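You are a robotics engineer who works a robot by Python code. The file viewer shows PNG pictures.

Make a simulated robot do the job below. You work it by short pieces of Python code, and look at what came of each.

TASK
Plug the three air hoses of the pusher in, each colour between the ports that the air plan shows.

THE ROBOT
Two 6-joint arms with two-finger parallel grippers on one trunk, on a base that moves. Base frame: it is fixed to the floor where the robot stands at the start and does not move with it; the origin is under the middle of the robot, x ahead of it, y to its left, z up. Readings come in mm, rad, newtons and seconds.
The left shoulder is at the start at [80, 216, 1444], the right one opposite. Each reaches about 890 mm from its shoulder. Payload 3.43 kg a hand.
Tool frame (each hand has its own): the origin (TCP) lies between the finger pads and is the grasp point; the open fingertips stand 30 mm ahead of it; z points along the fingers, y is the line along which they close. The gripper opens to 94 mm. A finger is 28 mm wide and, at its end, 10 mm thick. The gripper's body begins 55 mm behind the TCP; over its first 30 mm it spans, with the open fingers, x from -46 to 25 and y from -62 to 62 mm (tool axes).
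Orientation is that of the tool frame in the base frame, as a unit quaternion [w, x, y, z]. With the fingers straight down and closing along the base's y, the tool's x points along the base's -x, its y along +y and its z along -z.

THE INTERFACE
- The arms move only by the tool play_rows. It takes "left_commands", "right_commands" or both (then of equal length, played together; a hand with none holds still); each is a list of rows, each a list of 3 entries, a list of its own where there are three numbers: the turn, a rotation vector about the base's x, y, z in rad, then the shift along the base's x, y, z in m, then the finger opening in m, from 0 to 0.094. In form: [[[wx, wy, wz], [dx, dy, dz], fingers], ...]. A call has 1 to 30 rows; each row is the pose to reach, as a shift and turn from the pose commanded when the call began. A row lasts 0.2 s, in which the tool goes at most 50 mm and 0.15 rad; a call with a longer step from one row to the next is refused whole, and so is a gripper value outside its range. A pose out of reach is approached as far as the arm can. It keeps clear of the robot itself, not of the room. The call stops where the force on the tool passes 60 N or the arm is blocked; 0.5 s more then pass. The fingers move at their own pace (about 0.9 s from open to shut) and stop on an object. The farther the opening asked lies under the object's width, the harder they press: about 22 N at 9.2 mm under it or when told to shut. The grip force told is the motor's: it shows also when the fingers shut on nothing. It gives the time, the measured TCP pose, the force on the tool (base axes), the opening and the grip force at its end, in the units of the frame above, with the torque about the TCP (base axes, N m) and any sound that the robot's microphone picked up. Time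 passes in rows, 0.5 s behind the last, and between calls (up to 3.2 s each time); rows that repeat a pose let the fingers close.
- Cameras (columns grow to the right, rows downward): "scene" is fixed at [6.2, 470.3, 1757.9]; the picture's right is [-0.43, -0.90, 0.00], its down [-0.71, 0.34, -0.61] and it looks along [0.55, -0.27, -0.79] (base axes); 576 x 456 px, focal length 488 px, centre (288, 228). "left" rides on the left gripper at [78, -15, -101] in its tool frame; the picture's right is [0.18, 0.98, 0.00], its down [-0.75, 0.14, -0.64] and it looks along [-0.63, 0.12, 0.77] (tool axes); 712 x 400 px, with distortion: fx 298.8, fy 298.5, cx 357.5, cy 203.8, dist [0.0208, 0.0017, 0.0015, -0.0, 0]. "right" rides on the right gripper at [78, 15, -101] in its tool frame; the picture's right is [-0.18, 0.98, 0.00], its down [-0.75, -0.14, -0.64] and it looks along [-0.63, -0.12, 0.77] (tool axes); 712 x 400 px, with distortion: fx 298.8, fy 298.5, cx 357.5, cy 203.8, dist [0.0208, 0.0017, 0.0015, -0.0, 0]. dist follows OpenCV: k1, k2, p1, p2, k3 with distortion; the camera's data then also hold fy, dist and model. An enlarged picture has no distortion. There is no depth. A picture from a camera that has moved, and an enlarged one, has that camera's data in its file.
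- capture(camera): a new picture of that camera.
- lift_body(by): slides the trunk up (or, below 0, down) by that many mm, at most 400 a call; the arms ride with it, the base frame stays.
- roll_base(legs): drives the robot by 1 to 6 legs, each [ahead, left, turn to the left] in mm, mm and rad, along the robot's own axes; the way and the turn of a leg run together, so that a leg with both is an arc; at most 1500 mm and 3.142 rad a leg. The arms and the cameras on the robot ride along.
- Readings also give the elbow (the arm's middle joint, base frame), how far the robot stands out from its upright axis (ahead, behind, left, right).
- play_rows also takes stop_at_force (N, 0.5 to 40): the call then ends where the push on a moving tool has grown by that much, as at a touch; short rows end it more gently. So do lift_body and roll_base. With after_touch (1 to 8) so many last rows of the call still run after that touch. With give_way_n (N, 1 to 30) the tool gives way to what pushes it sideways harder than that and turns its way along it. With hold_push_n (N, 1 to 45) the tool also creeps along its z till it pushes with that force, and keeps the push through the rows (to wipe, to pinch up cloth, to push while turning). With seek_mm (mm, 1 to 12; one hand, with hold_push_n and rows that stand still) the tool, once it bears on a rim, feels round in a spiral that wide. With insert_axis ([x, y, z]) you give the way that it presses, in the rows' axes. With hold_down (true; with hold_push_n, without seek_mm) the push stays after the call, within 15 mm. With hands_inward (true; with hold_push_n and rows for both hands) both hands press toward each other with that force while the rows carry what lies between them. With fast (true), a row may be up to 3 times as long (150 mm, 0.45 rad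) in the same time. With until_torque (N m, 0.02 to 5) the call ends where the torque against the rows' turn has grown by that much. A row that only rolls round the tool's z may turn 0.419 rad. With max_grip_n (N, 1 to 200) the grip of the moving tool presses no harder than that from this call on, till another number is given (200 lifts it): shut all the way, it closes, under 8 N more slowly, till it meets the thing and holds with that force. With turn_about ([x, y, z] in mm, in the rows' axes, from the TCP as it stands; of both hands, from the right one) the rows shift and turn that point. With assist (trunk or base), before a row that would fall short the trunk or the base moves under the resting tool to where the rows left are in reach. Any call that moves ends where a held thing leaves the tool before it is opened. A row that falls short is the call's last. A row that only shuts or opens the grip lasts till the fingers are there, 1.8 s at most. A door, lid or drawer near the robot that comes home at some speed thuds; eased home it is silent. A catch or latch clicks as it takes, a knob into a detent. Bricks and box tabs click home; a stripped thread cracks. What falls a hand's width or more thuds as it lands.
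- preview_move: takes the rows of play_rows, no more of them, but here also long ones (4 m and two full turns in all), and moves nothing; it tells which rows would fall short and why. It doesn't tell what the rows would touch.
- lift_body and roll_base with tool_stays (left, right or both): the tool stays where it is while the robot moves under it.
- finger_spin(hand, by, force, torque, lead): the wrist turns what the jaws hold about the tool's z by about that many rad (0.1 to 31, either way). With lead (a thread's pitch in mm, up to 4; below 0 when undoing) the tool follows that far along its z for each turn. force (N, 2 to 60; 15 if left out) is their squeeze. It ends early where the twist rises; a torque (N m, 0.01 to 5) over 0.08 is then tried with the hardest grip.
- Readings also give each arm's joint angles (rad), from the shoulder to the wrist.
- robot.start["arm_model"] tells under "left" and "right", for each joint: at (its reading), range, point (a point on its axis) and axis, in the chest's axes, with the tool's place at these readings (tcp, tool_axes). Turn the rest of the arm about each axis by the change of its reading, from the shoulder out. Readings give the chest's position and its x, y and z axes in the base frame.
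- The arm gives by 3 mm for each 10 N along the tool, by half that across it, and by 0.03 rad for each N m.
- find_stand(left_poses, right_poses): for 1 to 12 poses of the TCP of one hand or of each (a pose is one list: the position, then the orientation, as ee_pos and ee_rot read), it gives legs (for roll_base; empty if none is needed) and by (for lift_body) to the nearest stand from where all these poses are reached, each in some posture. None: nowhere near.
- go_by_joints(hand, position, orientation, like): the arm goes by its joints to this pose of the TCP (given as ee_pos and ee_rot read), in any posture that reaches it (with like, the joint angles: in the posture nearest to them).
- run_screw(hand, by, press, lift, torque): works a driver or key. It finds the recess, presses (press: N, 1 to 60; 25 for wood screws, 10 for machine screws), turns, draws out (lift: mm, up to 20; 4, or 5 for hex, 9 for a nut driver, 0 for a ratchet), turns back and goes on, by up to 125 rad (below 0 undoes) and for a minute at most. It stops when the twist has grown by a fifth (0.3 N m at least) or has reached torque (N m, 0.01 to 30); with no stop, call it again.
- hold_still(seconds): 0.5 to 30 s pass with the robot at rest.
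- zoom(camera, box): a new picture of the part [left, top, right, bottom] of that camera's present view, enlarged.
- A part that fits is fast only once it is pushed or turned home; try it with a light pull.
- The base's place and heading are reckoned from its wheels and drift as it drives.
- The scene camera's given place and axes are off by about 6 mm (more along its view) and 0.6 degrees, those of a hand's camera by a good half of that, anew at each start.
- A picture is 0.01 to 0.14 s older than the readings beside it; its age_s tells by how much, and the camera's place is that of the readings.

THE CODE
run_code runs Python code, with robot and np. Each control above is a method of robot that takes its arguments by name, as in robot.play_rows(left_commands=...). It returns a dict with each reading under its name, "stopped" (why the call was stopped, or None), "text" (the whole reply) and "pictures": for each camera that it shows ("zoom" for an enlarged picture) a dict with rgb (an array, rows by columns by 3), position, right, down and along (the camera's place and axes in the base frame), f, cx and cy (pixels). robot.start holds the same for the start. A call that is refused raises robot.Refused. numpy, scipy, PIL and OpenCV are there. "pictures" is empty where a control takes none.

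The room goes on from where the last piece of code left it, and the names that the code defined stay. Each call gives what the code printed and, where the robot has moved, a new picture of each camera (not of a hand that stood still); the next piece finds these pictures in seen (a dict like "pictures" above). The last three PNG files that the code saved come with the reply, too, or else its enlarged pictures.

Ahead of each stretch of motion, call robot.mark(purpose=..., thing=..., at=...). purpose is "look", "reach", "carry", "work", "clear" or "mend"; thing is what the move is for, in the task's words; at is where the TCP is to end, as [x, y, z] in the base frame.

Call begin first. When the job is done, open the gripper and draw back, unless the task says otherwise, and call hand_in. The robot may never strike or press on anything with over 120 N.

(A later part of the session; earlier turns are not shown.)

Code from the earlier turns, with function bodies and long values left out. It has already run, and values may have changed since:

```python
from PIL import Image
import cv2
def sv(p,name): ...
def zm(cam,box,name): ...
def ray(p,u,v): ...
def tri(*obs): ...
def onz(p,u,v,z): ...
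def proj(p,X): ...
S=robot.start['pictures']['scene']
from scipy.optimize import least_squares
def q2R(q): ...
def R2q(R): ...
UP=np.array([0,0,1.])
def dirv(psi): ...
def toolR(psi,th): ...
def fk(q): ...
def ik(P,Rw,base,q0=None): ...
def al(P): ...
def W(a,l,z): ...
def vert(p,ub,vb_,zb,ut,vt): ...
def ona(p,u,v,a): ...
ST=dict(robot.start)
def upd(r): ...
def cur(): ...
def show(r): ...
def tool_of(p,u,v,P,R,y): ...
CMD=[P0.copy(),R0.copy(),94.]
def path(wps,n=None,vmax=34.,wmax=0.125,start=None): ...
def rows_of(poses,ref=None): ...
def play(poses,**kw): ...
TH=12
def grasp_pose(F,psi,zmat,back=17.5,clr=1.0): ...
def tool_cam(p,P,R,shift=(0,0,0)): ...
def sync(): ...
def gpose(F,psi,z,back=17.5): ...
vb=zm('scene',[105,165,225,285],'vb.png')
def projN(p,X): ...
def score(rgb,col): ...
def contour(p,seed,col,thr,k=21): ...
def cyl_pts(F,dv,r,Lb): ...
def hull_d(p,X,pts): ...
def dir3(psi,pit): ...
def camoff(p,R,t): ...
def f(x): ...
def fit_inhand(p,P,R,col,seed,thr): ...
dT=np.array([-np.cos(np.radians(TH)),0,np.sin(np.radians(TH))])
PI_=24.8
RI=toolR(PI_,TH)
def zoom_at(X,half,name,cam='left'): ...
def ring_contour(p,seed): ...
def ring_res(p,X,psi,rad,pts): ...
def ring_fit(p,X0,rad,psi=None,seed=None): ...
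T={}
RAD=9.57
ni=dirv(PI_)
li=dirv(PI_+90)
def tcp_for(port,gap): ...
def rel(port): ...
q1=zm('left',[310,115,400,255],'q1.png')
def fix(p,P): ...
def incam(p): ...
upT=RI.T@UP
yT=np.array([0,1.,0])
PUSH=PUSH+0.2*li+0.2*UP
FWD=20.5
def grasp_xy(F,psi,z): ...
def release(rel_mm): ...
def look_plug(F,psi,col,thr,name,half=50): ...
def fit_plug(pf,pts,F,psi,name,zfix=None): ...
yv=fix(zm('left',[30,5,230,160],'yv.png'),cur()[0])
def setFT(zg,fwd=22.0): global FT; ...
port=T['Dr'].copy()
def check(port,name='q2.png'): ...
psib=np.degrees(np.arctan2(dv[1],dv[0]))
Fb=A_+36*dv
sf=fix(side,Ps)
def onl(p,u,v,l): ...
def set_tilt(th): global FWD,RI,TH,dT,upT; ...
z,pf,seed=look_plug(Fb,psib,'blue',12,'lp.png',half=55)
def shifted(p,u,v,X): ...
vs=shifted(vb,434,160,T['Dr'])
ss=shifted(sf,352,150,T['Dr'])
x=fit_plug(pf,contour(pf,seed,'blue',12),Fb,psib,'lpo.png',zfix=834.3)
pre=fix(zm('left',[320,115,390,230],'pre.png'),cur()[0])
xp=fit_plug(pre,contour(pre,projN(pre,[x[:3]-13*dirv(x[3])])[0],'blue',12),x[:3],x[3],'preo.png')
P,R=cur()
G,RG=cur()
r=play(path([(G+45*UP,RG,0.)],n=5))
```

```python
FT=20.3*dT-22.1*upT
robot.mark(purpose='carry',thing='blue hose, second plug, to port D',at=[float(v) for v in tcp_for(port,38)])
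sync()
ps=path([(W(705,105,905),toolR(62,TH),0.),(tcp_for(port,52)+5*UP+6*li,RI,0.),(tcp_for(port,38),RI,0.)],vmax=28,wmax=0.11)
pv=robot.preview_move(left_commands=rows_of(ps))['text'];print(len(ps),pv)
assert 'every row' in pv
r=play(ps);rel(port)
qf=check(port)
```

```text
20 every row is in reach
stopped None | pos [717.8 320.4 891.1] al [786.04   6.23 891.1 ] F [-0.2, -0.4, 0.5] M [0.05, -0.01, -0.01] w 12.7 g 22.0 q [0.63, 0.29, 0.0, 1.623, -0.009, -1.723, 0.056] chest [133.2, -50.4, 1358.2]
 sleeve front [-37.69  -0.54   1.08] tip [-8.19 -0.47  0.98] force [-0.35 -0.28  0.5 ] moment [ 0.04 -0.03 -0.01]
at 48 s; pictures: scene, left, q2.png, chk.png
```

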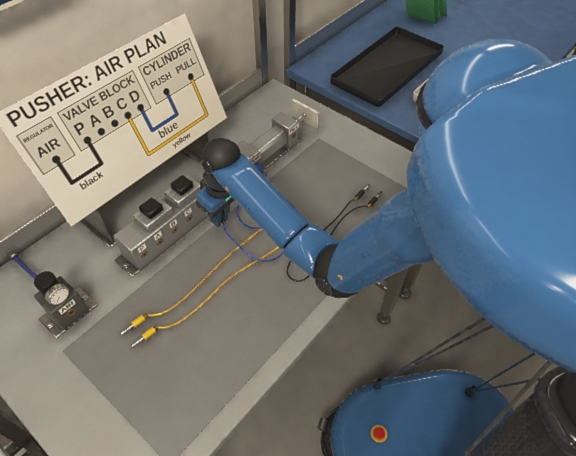

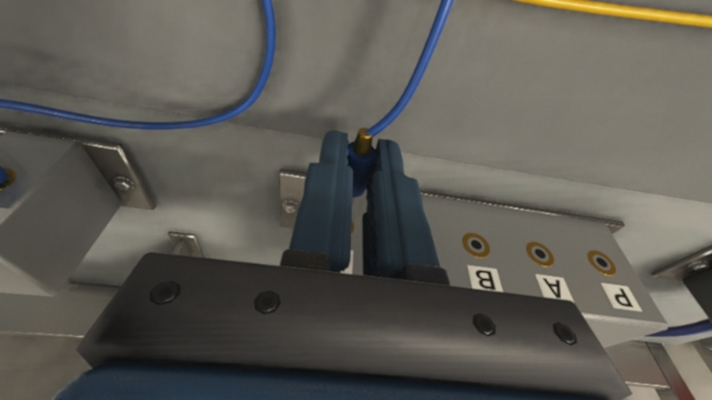

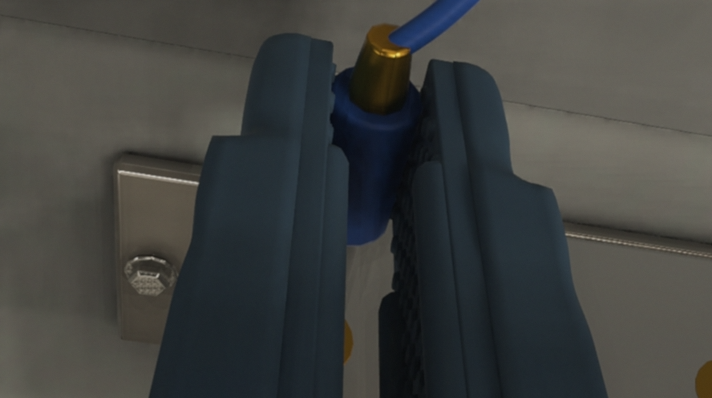

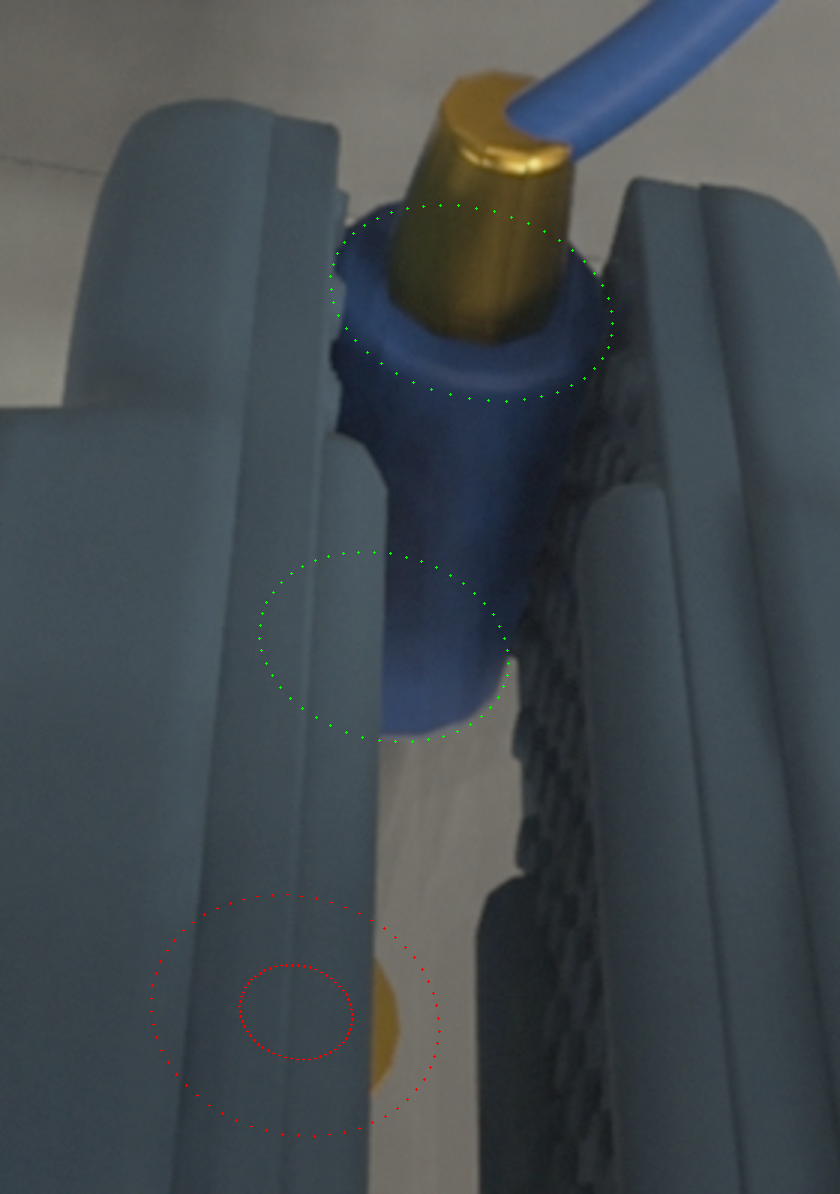

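```python
def arc_fix(qf,port,pts3):
    rp=np.array(pts3)/3+[220-1/3,-1/3]
    s=least_squares(lambda x:ring_res(qf,port+x[0]*li+x[1]*UP,PI_,RAD,rp),[0,0]);print('ring offset',s.x,s.fun);return port+s.x[0]*li+s.x[1]*UP
Dn=arc_fix(qf,port,[(374,957),(388,982),(399,1028),(391,1063),(371,1093)]);print(al(Dn))
for n,k,box in [('B',2,[440,224,515,266]),('A',3,[503,233,578,275]),('P',4,[563,242,638,284])]:
    z=fix(zm('left',box,'r%s.png'%n),cur()[0]);X,sd=ring_fit(z,Dn+45*k*li,RAD,PI_,seed=(356,200));T[n+'2']=X;print(n,al(X),sd,'-> D',al(X-45*k*li))
```

```text
ring offset [-2.71  0.44] [ 0.   -0.05  0.06  0.01 -0.04]
[843.98   5.31 868.29]
B [841.24  96.24 869.03] 0.051080586504470685 -> D [843.12   6.26 869.03]
A [840.15 141.58 869.16] 0.05526606617459931 -> D [842.98   6.61 869.16]
P [839.15 186.99 869.19] 0.05973929634872133 -> D [842.92   7.03 869.19]
at 48 s; pictures: rB.png, rA.png, rP.png
```

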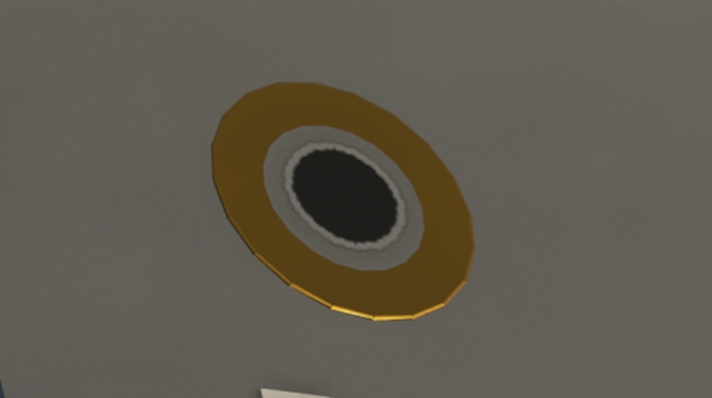

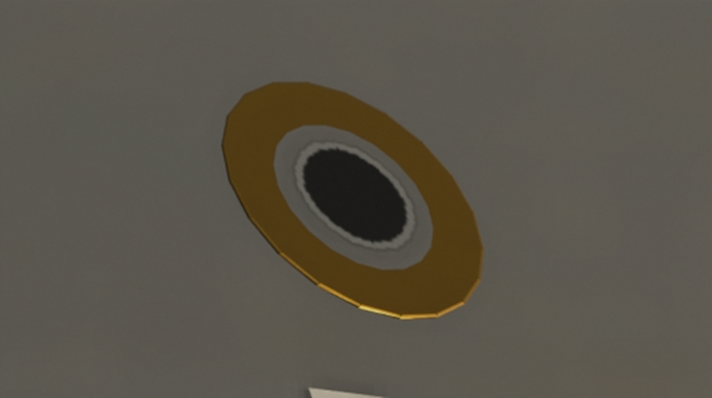

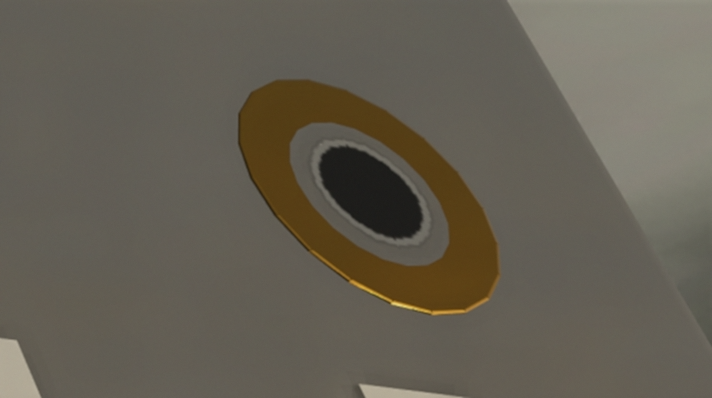

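```python
port=W(843.4,5.4,868.7);FT=FT-0.3*yT
def insert(port,name):
    sync()
    robot.mark(purpose='work',thing=name,at=[float(v) for v in tcp_for(port,0)])
    g0_=-rel(port)[0]
    gs=[g for g in (36,34,33) if g<g0_]+[31,28.5,26,23.5,21]
    r=play([(tcp_for(port,g),RI,0.) for g in gs],stop_at_force=4);e_=rel(port)
    return r,e_
def home(port):
    sync();P,R=cur();gap=-rel(port)[0]
    r=play([(P+g*ni,R,0.) for g in np.linspace(0,gap+8,9)[1:]],stop_at_force=22);e_=rel(port)
    print([l for l in r['text'].split('\n') if 'heard' in l]);return r,e_
def pull(port):
    P,R=CMD[0].copy(),CMD[1];f=-np.array(ST['left_force'])@ni;k=(f+8)/1.83
    r=play([(P-g*ni,R,0.) for g in (k*.35,k*.7,k,k)]);e_=rel(port);print([l for l in r['text'].split('\n') if 'heard' in l]);return r,e_
r,e_=insert(port,'blue plug into port D')
if e_[0]>-25:
    r,e_=home(port)
q2=zm('left',[325,120,385,245],'q2.png')
```

```text
sleeve front [-37.11   1.77   0.23] tip [-7.61  1.84  0.13] force [-0.35 -0.28  0.5 ] moment [ 0.04 -0.03 -0.01]
stopped None | pos [733.1 326.2 889.8] al [802.38   5.42 889.8 ] F [-1.4, 1.4, -1.0] M [0.04, 0.09, 0.09] w 12.7 g 21.5 q [0.625, 0.333, 0.0, 1.555, -0.012, -1.703, 0.054] chest [133.1, -49.9, 1358.2]
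 sleeve front [-20.83   0.51  -1.11] tip [ 8.67  0.4  -1.27] force [-0.68  1.86 -1.  ] moment [0.07 0.06 0.09]
 sleeve front [-20.83   0.51  -1.11] tip [ 8.67  0.4  -1.27] force [-0.68  1.86 -1.  ] moment [0.07 0.06 0.09]
stopped None | pos [753.8 335.2 890.7] al [824.95   5.38 890.7 ] F [-13.0, -3.8, -0.7] M [-0.06, 0.23, 0.08] w 12.7 g 21.7 q [0.632, 0.408, 0.0, 1.44, -0.009, -1.676, 0.049] chest [131.3, -50.7, 1357.1]
 sleeve front [ 1.46  0.02 -0.45] tip [30.96 -0.09 -0.97] force [-13.4   2.   -0.7] moment [0.04 0.23 0.08]
['heard: snap']
at 52 s; pictures: scene, left, q2.png
```

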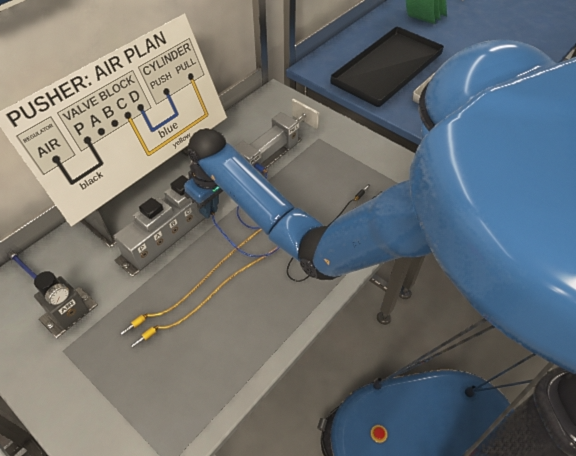

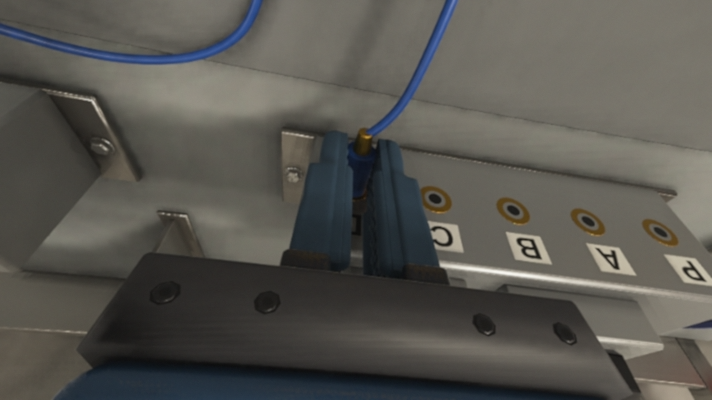

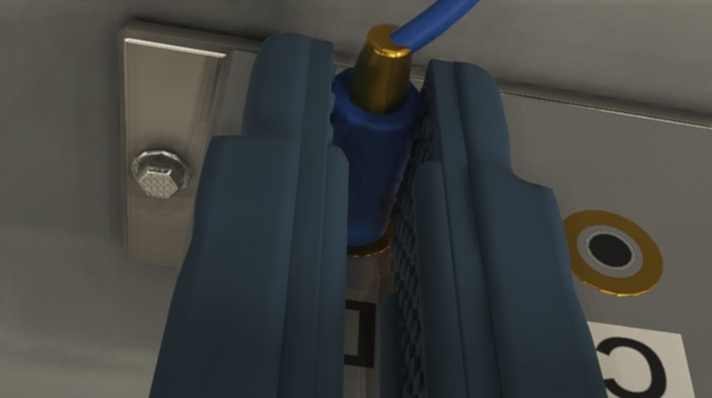

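```python
r,e2=pull(port)
assert abs(e2[0]-e_[0])<2.5
f=np.array(ST['left_force'])@ni
r=release(f/1.83);Pr=CMD[0].copy()
q3=zm('left',[310,115,470,255],'q3.png')
zC=fix(zm('left',[405,180,475,220],'rC.png'),cur()[0])
def guess(pf,rear,tip,z=833.8):
    A_=onz(pf,*rear,z);B_=onz(pf,*tip,z);dv=(B_-A_)/np.linalg.norm(B_-A_);print('len',np.linalg.norm(B_-A_))
    return A_+25.4*dv,np.degrees(np.arctan2(dv[1],dv[0]))
Fy2,py2=guess(yv,(223,88),(260,302));Fy1,py1=guess(yv,(454,190),(445,369));print(Fy2,py2,al(Fy2),Fy1,py1,al(Fy1))
sc=zm('scene',[110,150,330,360],'sc.png')
```

```text
stopped None | pos [753.8 334.4 889.7] al [824.63   4.65 889.7 ] F [6.8, 5.7, -1.9] M [0.1, -0.04, 0.09] w 12.6 g 22.4 q [0.628, 0.382, 0.0, 1.482, -0.012, -1.667, 0.052] chest [135.2, -48.3, 1358.3]
 sleeve front [ 1.67 -0.73 -0.96] tip [31.17 -0.83 -0.76] force [ 8.56  2.32 -1.9 ] moment [ 0.07 -0.08  0.09]
[]
stopped None | pos [753.9 333.9 891.4] al [824.52   4.15 891.4 ] F [0.7, 0.1, 0.0] M [0.01, 0.0, -0.04] w 25.7 g 0.1 q [0.628, 0.393, 0.0, 1.47, -0.01, -1.667, 0.054] chest [132.7, -50.4, 1357.9]
len 54.785092510821016
len 54.74361622754892
[560.75 574.26 833.8 ] 109.22123559901392 [743.76 301.73 833.8 ] [523.59 561.91 833.8 ] 109.65313023453507 [704.75 305.3  833.8 ]
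at 54 s; pictures: scene, left, q3.png, rC.png, sc.png
```

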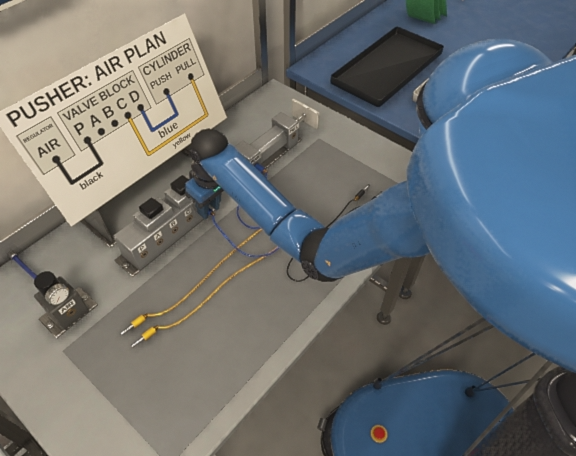

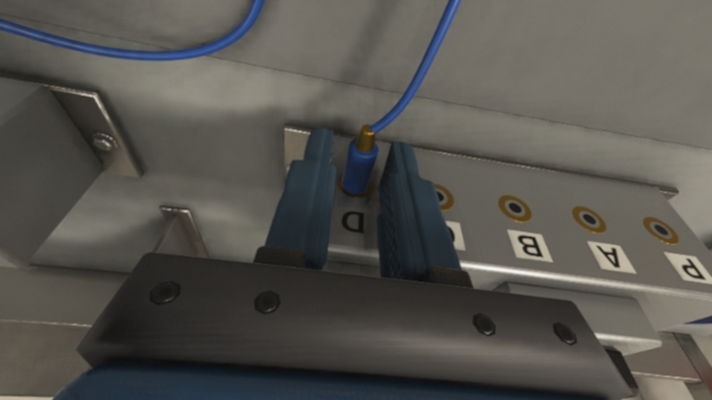

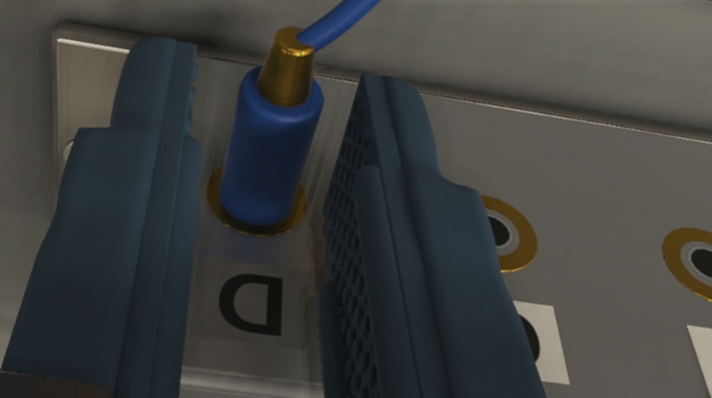

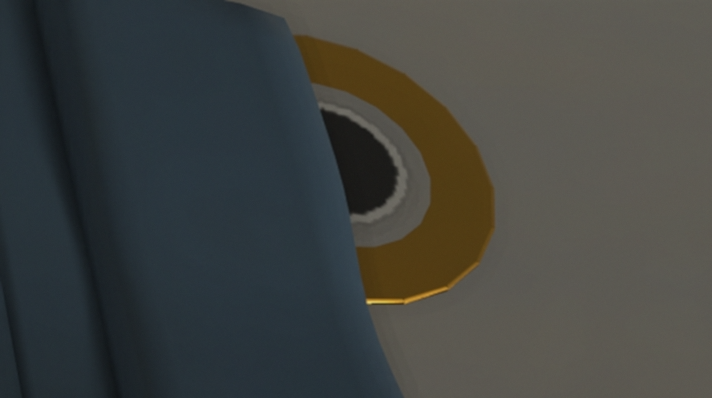

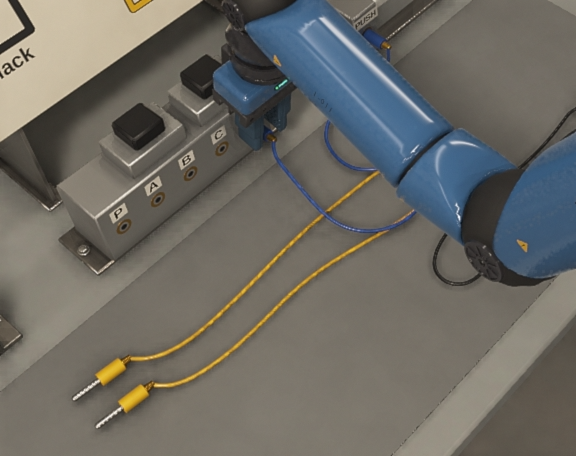

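```python
H,RG=grasp_xy(Fy1,py1,888)
robot.mark(purpose='reach',thing='yellow hose, first plug',at=[float(H[0]),float(H[1]),854.])
ps=path([(Pr+32*UP-5*ni,RI,26.),(W(745,130,918),toolR(62,TH),26.),(H,RG,26.)])
pv=robot.preview_move(left_commands=rows_of(ps))['text'];print(len(ps),pv)
assert 'every row' in pv
r=play(ps);sync()
def ycont(pf,F,psi,thr=None,col='yellow'):
    seed=projN(pf,[np.array(F)-13*dirv(psi)])[0]
    x_=pf['rgb'].astype(float);s_=x_[...,0]-x_[...,2];u,v=seed.astype(int)
    thr=thr or 0.3*np.median(s_[v-15:v+15,u-15:u+15])+0.7*np.median(s_)
    pts=contour(pf,seed,'yellow',thr)
    # drop the cone and the hose: keep what lies ahead of the sleeve's rear face
    rear=projN(pf,[np.array(F)-25*dirv(psi)])[0];fr=projN(pf,[np.array(F)])[0];ax=(fr-rear)/np.linalg.norm(fr-rear)
    return pts[(pts-rear)@ax>8]
def fit_y(pf,F,psi,name,zfix=None):
    pts=ycont(pf,F,psi)
    if zfix is None:
        s=least_squares(lambda x:hull_d(pf,cyl_pts(x[:3],dirv(x[3]),7.,30),pts),np.r_[F,psi],loss='cauchy',f_scale=2);x=s.x;rr=7
    else:
        s=least_squares(lambda x:hull_d(pf,cyl_pts(np.r_[x[:2],zfix],dirv(x[2]),x[3],30),pts),np.r_[F[:2],psi,7],loss='cauchy',f_scale=2);x=np.r_[s.x[:2],zfix,s.x[2]];rr=s.x[3]
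    im=pf['rgb'].copy()
    for q in pts: cv2.circle(im,tuple(np.round(q).astype(int)),0,(0,255,0),-1)
    for q in projN(pf,np.r_[cyl_pts(x[:3],dirv(x[3]),rr,25.4),cyl_pts(x[:3]+28*dirv(x[3]),dirv(x[3]),2.8,0.1)]): cv2.circle(im,tuple(np.round(q).astype(int)),0,(255,0,0),-1)
    Image.fromarray(im).save(name);print('fit',x,rr,'med res',np.median(abs(s.fun)));return x
z,pf,seed=look_plug(Fy1,py1,'yellow',12,'lp.png',half=55)
x=fit_y(pf,Fy1,py1,'lpo.png',zfix=833.8)
```

```text
16 every row is in reach
stopped None | pos [528.3 543.7 889.6] al [701.78 286.72 889.6 ] F [-0.3, 0.3, 0.5] M [0.03, -0.01, 0.01] w 25.7 g 0.0 q [1.175, 0.318, 0.0, 1.576, -0.168, -1.782, 0.948] chest [132.8, -50.3, 1357.8]
seed [354.47 156.17]
fit [521.42 560.11 833.8  109.6 ] 7.024535536269952 med res 0.11256856771916546
at 58 s; pictures: scene, left, lp.png, lpo.png
```

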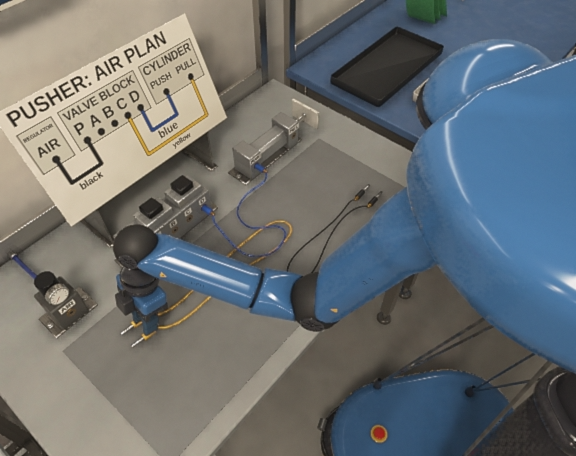

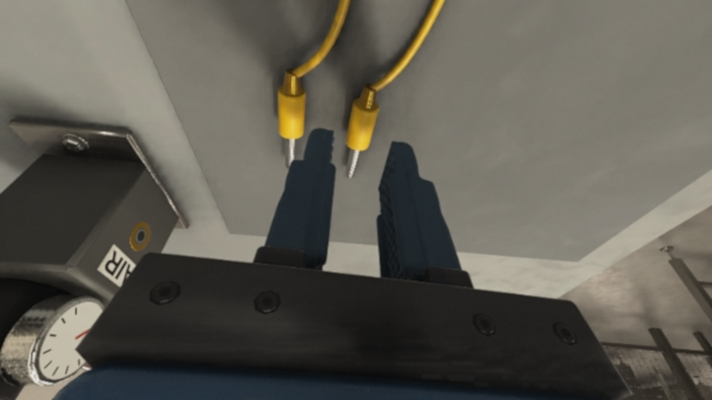

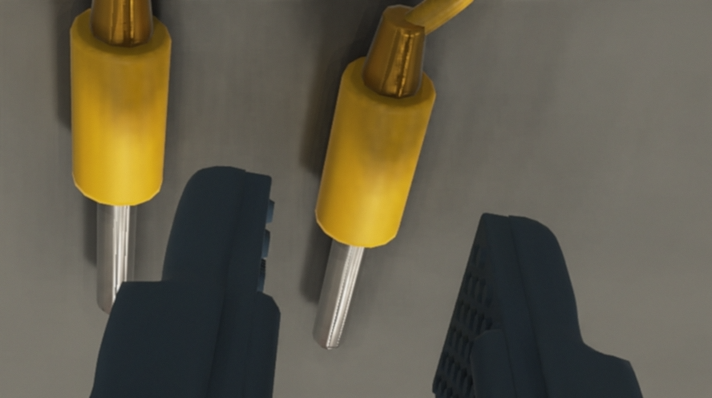

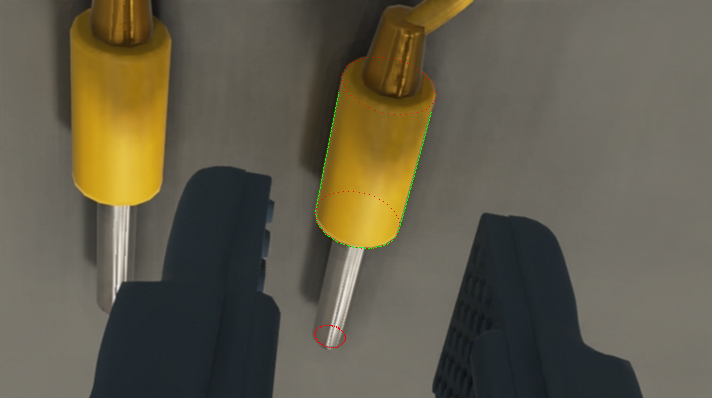

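```python
rgs=fix(zm('left',[0,200,200,400],'rgs.png'),cur()[0])
def pick(x,fitter):
    G,RG=grasp_xy(x[:3],x[3],855.3)
    r=play(path([(G,RG,24.)],n=5))
    if r['left_force'][2]<1.2:
        r=play([(G-k*UP,RG,24.) for k in (1,2,3,4)],stop_at_force=1.5)
    pre=fix(zm('left',[320,115,390,230],'pre.png'),cur()[0])
    xp=fitter(pre,x[:3],x[3],'preo.png')
    P,R=cur();o=np.array([(xp[:3]-P)@dirv(x[3]),(xp[:3]-P)@dirv(x[3]+90),xp[2]-P[2]]);print('fwd,lat,h',o)
    return o
def close_lift(h=45):
    f=ST['left_force'][2];G,RG=CMD[0]+max(0,f-1.5)*0.3*UP,CMD[1]
    r=play([(G,RG,18.),(G,RG,0.),(G,RG,0.)])
    assert 11<r['left_width']<15
    r=play(path([(G+h*UP,RG,0.)],n=5));sync()
    zm('left',[325,120,385,245],'g1.png');return r
o=pick(x,fit_y)
if 17.5<o[0]<22 and abs(o[1])<2.5: r=close_lift()
```

```text
stopped None | pos [529.9 540.2 853.5] al [701.85 282.87 853.5 ] F [-0.1, 0.1, -1.1] M [0.01, 0.02, -0.01] w 24.1 g 0.1 q [1.168, 0.295, 0.0, 1.497, -0.168, -1.688, 0.97] chest [132.8, -50.4, 1357.8]
stopped stopped in row 4 (left hand): the force on the tool changed by as much as was asked; the commanded pose now lies on the row's line, as far along as the tool got | pos [528.9 539.4 853.8] al [700.61 282.54 853.8 ] F [-0.1, 0.6, 0.1] M [-0.02, 0.0, -0.02] w 24.1 g 0.0 q [1.169, 0.295, 0.0, 1.496, -0.166, -1.684, 0.969] chest [132.7, -50.6, 1357.8]
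fit [521.45 561.2  832.33 109.85] 7 med res 0.3494801054926029
fwd,lat,h [ 23.03  -0.3  -21.47]
at 61 s; pictures: scene, left, rgs.png, pre.png, preo.png
```

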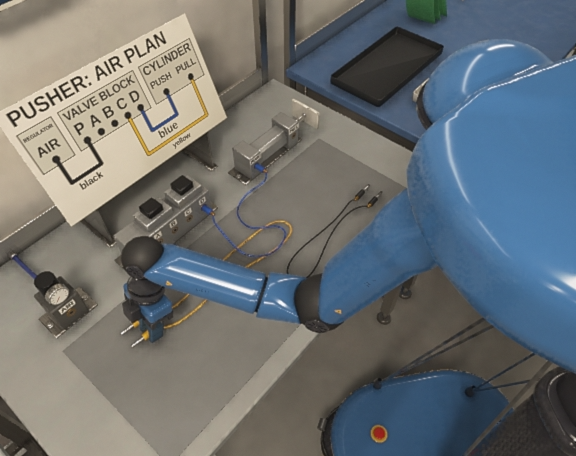

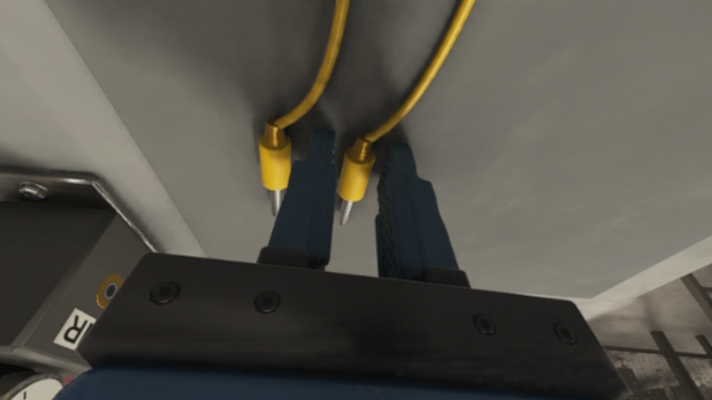

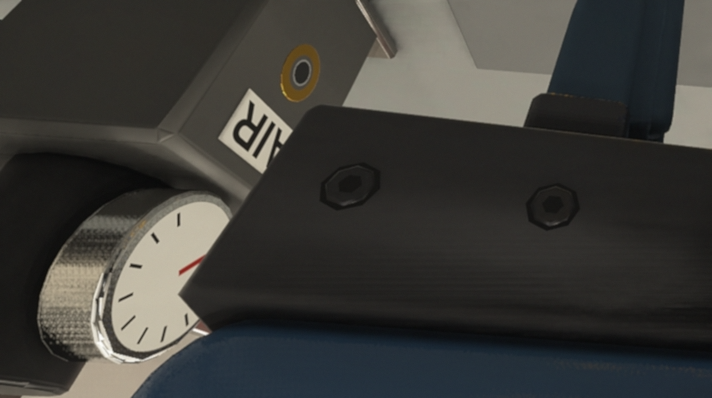

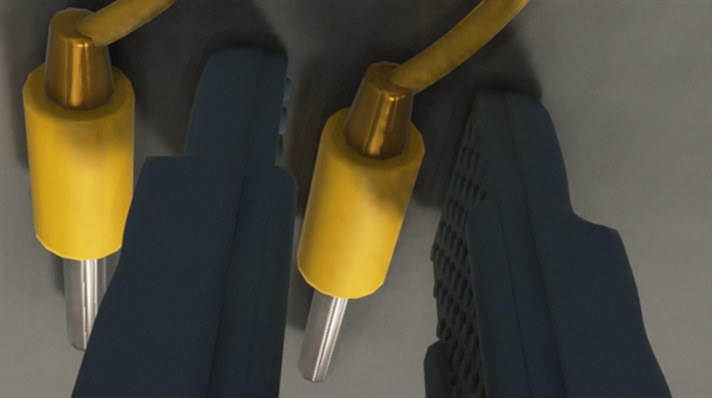

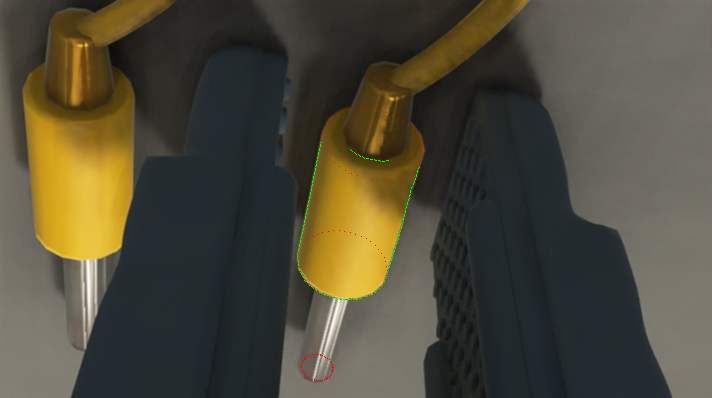

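```python
CMD[0]=CMD[0]+0  # commanded pose equals the measured one after the touch stop
G,RG=CMD[0]+2.6*dirv(x[3])+0.2*UP,CMD[1]
r=play([(G,RG,21.),(G,RG,18.),(G,RG,0.),(G,RG,0.)])
assert 11<r['left_width']<15
robot.mark(purpose='carry',thing='yellow hose, first plug, to the PULL port',at=[float(v) for v in W(790,-330,890)])
r=play(path([(G+48*UP,RG,0.)],n=5));sync()
g1=zm('left',[325,120,385,245],'g1.png')
S1=zm('scene',[190,170,390,330],'sc.png')
for u,v in [(265,260),(287,236),(291,228),(288,272),(300,281)]: print(al(onz(S,u,v,828))+[3,19,0])
ps=path([(W(640,120,905),toolR(85,TH),0.),(W(630,-60,905),toolR(55,TH),0.),(W(700,-230,910),toolR(32,TH),0.),(W(772,-285,900),RI,0.)],vmax=32)
print(len(ps),robot.preview_move(left_commands=rows_of(ps))['text'])
```

```text
stopped None | pos [528.4 543.1 854.1] al [701.64 286.13 854.1 ] F [-0.2, 0.0, 0.9] M [-0.01, -0.01, 0.0] w 12.5 g 21.4 q [1.173, 0.3, 0.0, 1.489, -0.166, -1.684, 0.963] chest [132.6, -50.5, 1357.8]
stopped None | pos [529.5 544.3 902.4] al [703.12 286.79 902.4 ] F [0.7, -0.7, -0.3] M [-0.03, -0.01, 0.01] w 12.5 g 22.0 q [1.175, 0.325, 0.0, 1.604, -0.169, -1.822, 0.939] chest [132.8, -50.5, 1357.8]
[648.08   4.42 828.  ]
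[654.83 -80.73 828.  ]
[ 663.3  -105.32  828.  ]
[586.77  -5.32 828.  ]
[551.06  -4.78 828.  ]
23 every row is in reach
at 63 s; pictures: scene, left, g1.png, sc.png
```

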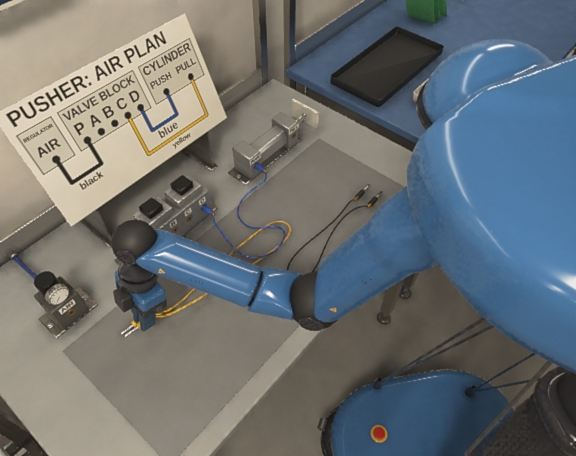

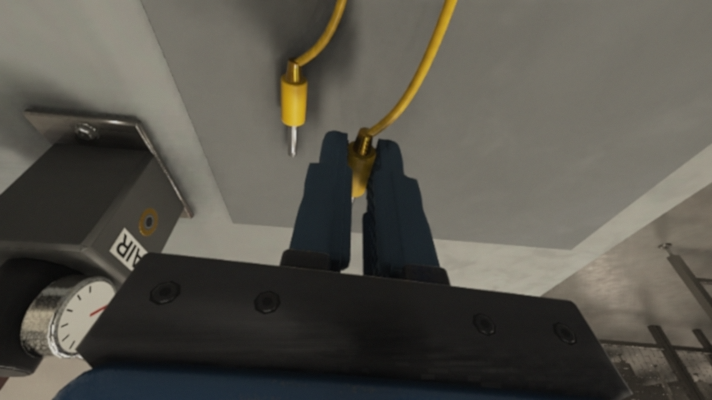

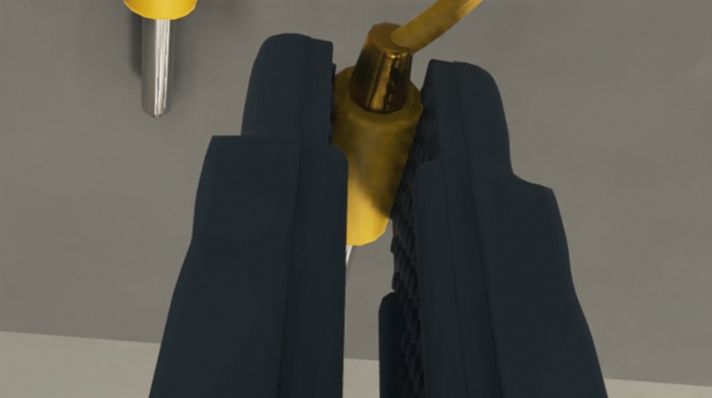

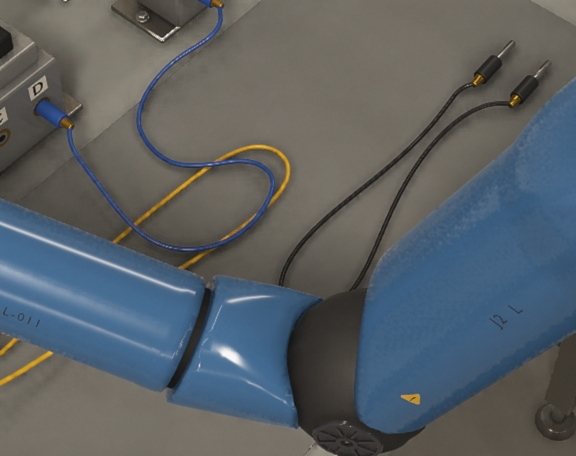

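```python
port=W(851.0,-330.5,867.5)
ps=path([(W(640,120,905),toolR(85,TH),0.),(W(630,-60,905),toolR(55,TH),0.),(W(695,-250,905),toolR(30,TH),0.),(tcp_for(port,58)+5*UP+3*li,RI,0.),(tcp_for(port,39)-2*li,RI,0.)],vmax=30)
pv=robot.preview_move(left_commands=rows_of(ps))['text'];print(len(ps),pv)
assert 'every row' in pv and len(ps)<=30
r=play(ps);rel(port)
qf=check(port)
```

```text
27 every row is in reach
stopped None | pos [856.1  10.6 890.1] al [ 788.74 -333.03  890.1 ] F [0.2, -0.3, -0.2] M [-0.05, -0.02, 0.02] w 12.5 g 22.1 q [-0.002, 0.674, 0.0, 0.991, -0.122, -1.511, 0.686] chest [133.0, -50.6, 1357.8]
 sleeve front [-41.95  -1.6    0.54] tip [-12.45  -1.59   0.6 ] force [ 0.06 -0.36 -0.2 ] moment [-0.05  0.    0.02]
at 69 s; pictures: scene, left, q2.png, chk.png
```

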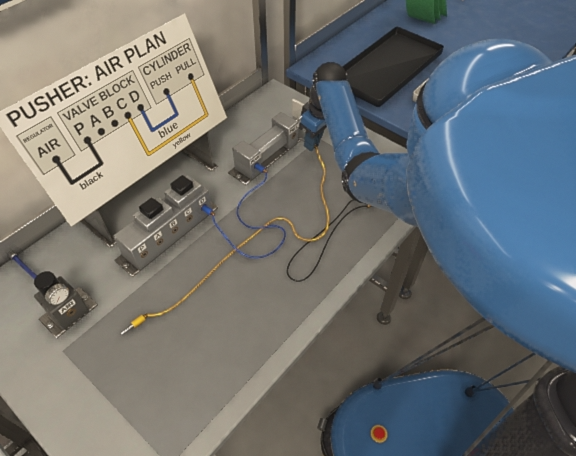

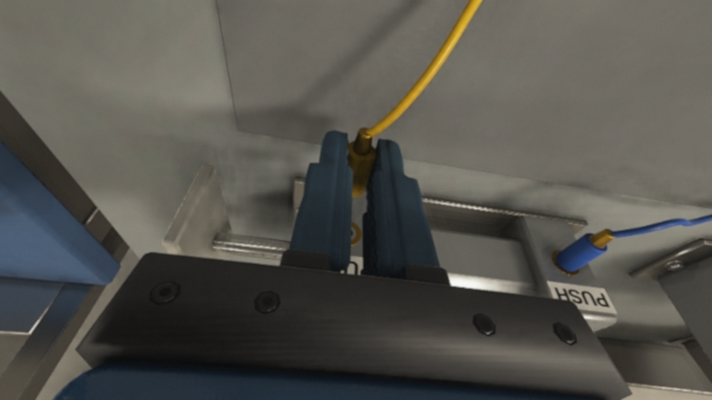

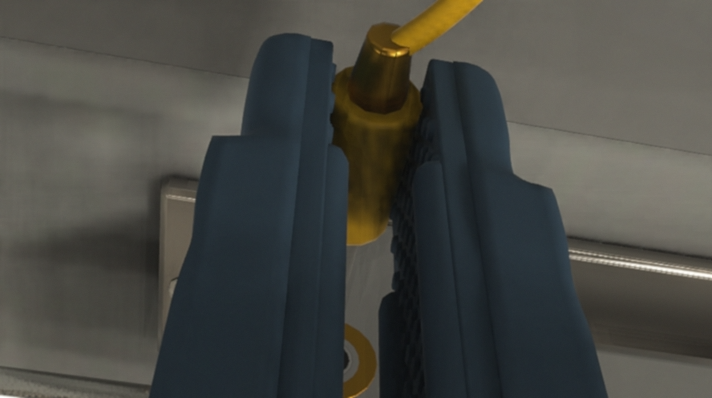

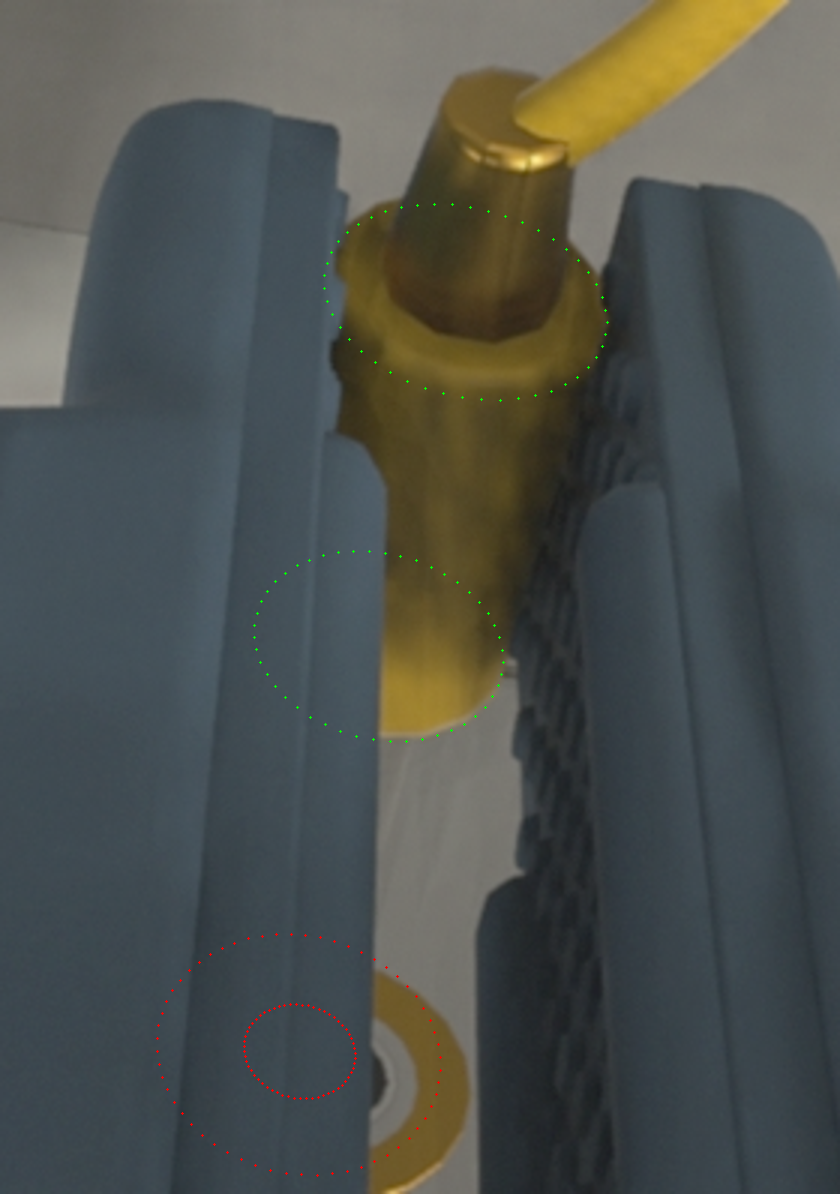

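```python
pts3=[(375,968),(420,993),(452,1030),(470,1088),(462,1128),(440,1162),(405,1187)]
pn=arc_fix(qf,port,pts3)
rp=np.array(pts3)/3+[220-1/3,-1/3]
s=least_squares(lambda x:ring_res(qf,port+x[0]*li+x[1]*ni,PI_,RAD,rp),[0,0]);print('depth alt',s.x)
zp=fix(zm('left',[535,225,625,285],'zp.png'),cur()[0])
print('PUSH predicted',projN(zp,[PUSH]))
im=zp['rgb'].copy();t=np.linspace(0,2*np.pi,60)
for u in projN(zp,PUSH+RAD*(np.cos(t)[:,None]*li+np.sin(t)[:,None]*UP)): cv2.circle(im,tuple(np.round(u).astype(int)),1,(255,0,0),-1)
Image.fromarray(im).save('zp.png')
for nme,p_,uv in [('PUSH time',fix(q1,q1['P']),[(150,44),(690,129)]),('now',qf,[(0,37),(690,151)])]:
    print(nme,[al(onz(p_,u,v,827)) for u,v in uv])
```

```text
ring offset [2.14 1.61] [ 0.    0.04 -0.02  0.   -0.03  0.    0.04]
depth alt [2.59 2.37]
PUSH predicted [[225.04 232.31]]
PUSH time [array([ 817.7 , -226.23,  827.  ]), array([ 813.85, -105.48,  827.  ])]
now [array([ 820.45, -401.12,  827.  ]), array([ 817.18, -259.79,  827.  ])]
at 69 s; pictures: zp.png
```

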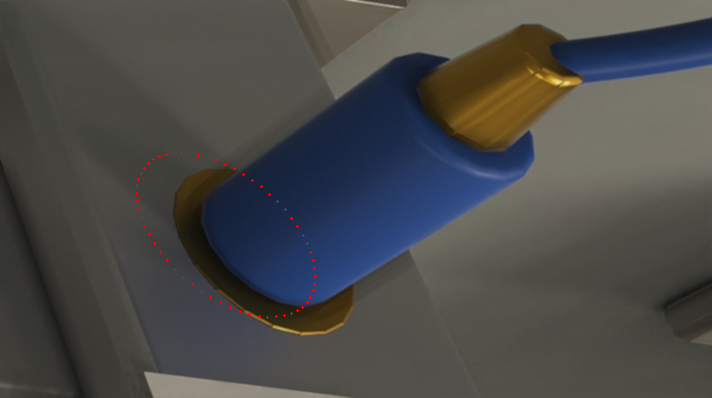

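```python
port=pn+0.3*UP-0.4*ni
r,e_=insert(port,'yellow plug into the PULL port')
if e_[0]>-25:
    r,e_=home(port)
q2=zm('left',[325,120,385,245],'q2.png')
```

```text
sleeve front [-41.55  -3.74  -1.36] tip [-12.05  -3.74  -1.3 ] force [ 0.06 -0.36 -0.2 ] moment [-0.05  0.    0.02]
stopped None | pos [874.4  22.3 890.8] al [ 810.2  -329.63  890.8 ] F [-1.9, 0.1, 0.6] M [0.02, -0.01, 0.02] w 12.5 g 21.7 q [0.023, 0.733, 0.0, 0.885, -0.119, -1.461, 0.667] chest [132.6, -50.4, 1357.9]
 sleeve front [-19.94  -0.77  -0.58] tip [ 9.56 -0.76 -0.39] force [-1.68  0.89  0.6 ] moment [ 0.01 -0.02  0.02]
 sleeve front [-19.94  -0.77  -0.58] tip [ 9.56 -0.76 -0.39] force [-1.68  0.89  0.6 ] moment [ 0.01 -0.02  0.02]
stopped None | pos [893.3  30.8 890.4] al [ 830.92 -329.41  890.4 ] F [-13.7, -3.7, 2.6] M [0.0, 0.2, 0.05] w 12.5 g 22.6 q [0.049, 0.845, 0.0, 0.672, -0.11, -1.372, 0.649] chest [130.2, -50.9, 1358.1]
 sleeve front [ 0.49 -0.86 -1.24] tip [29.99 -0.84 -1.45] force [-13.99   2.39   2.6 ] moment [0.08 0.18 0.05]
['heard: snap']
at 73 s; pictures: scene, left, q2.png
```

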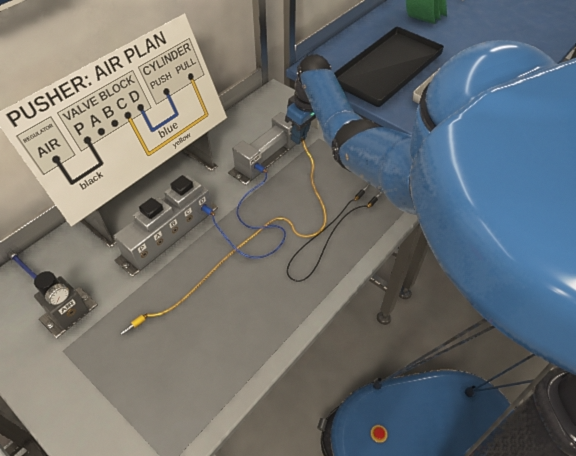

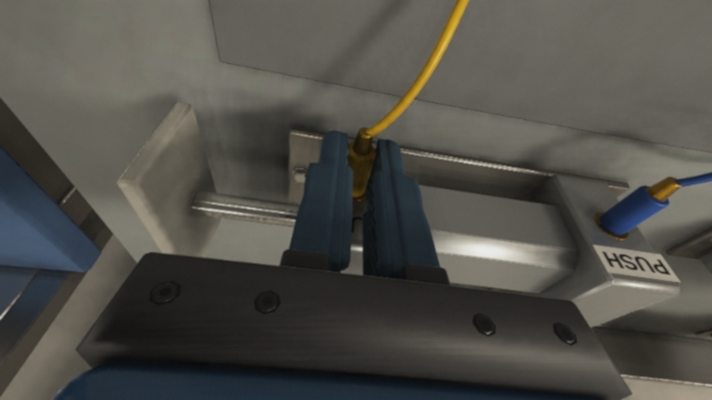

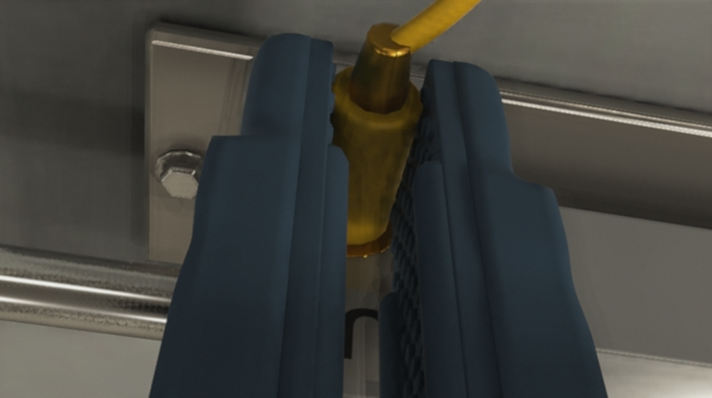

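```python
r,e2=pull(port)
assert abs(e2[0]-e_[0])<2.5
f=np.array(ST['left_force'])@ni
r=release(f/1.83);Pr=CMD[0].copy()
q3=zm('left',[310,115,400,255],'q3.png')
b2=zm('scene',[110,280,230,390],'b2.png')
Fy2=Fy2+np.array([-1.8,-1.5,0])
H,RG=grasp_xy(Fy2,py2,886)
ps=path([(Pr+32*UP-5*ni,RI,26.),(W(755,-180,922),toolR(38,TH),26.),(W(735,100,918),toolR(78,TH),26.),(H,RG,26.)],vmax=38)
pv=robot.preview_move(left_commands=rows_of(ps))['text'];print(len(ps),pv)
assert 'every row' in pv
robot.mark(purpose='reach',thing='yellow hose, second plug',at=[float(H[0]),float(H[1]),854.])
r=play(ps);sync()
z,pf,seed=look_plug(Fy2,py2,'yellow',12,'lp.png',half=55)
x=fit_y(pf,Fy2,py2,'lpo.png',zfix=833.8)
```

```text
stopped None | pos [892.9  31.  889.4] al [ 830.63 -329.06  889.4 ] F [5.8, 2.1, -0.6] M [0.03, -0.15, 0.0] w 12.5 g 21.7 q [0.044, 0.799, 0.0, 0.763, -0.119, -1.398, 0.653] chest [135.3, -48.5, 1358.4]
 sleeve front [ 0.49 -0.73 -1.99] tip [29.99 -0.73 -1.83] force [ 6.15 -0.53 -0.6 ] moment [-0.04 -0.15  0.  ]
[]
stopped None | pos [892.7  30.5 889.4] al [ 830.25 -329.44  889.4 ] F [-0.5, 1.0, 0.3] M [0.0, 0.01, 0.03] w 26.7 g 0.1 q [0.045, 0.817, 0.0, 0.728, -0.112, -1.391, 0.651] chest [133.7, -48.8, 1358.1]
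21 every row is in reach
stopped None | pos [565.2 554.  885.8] al [739.72 281.39 885.8 ] F [-1.2, -0.1, 0.2] M [0.03, -0.02, 0.03] w 26.7 g 0.1 q [1.133, 0.407, 0.0, 1.431, -0.162, -1.742, 0.991] chest [133.5, -48.7, 1358.1]
seed [361.97 160.  ]
fit [558.46 573.72 833.8  109.27] 6.964502487011479 med res 0.20007572662069606
at 80 s; pictures: scene, left, b2.png, lp.png, lpo.png
```

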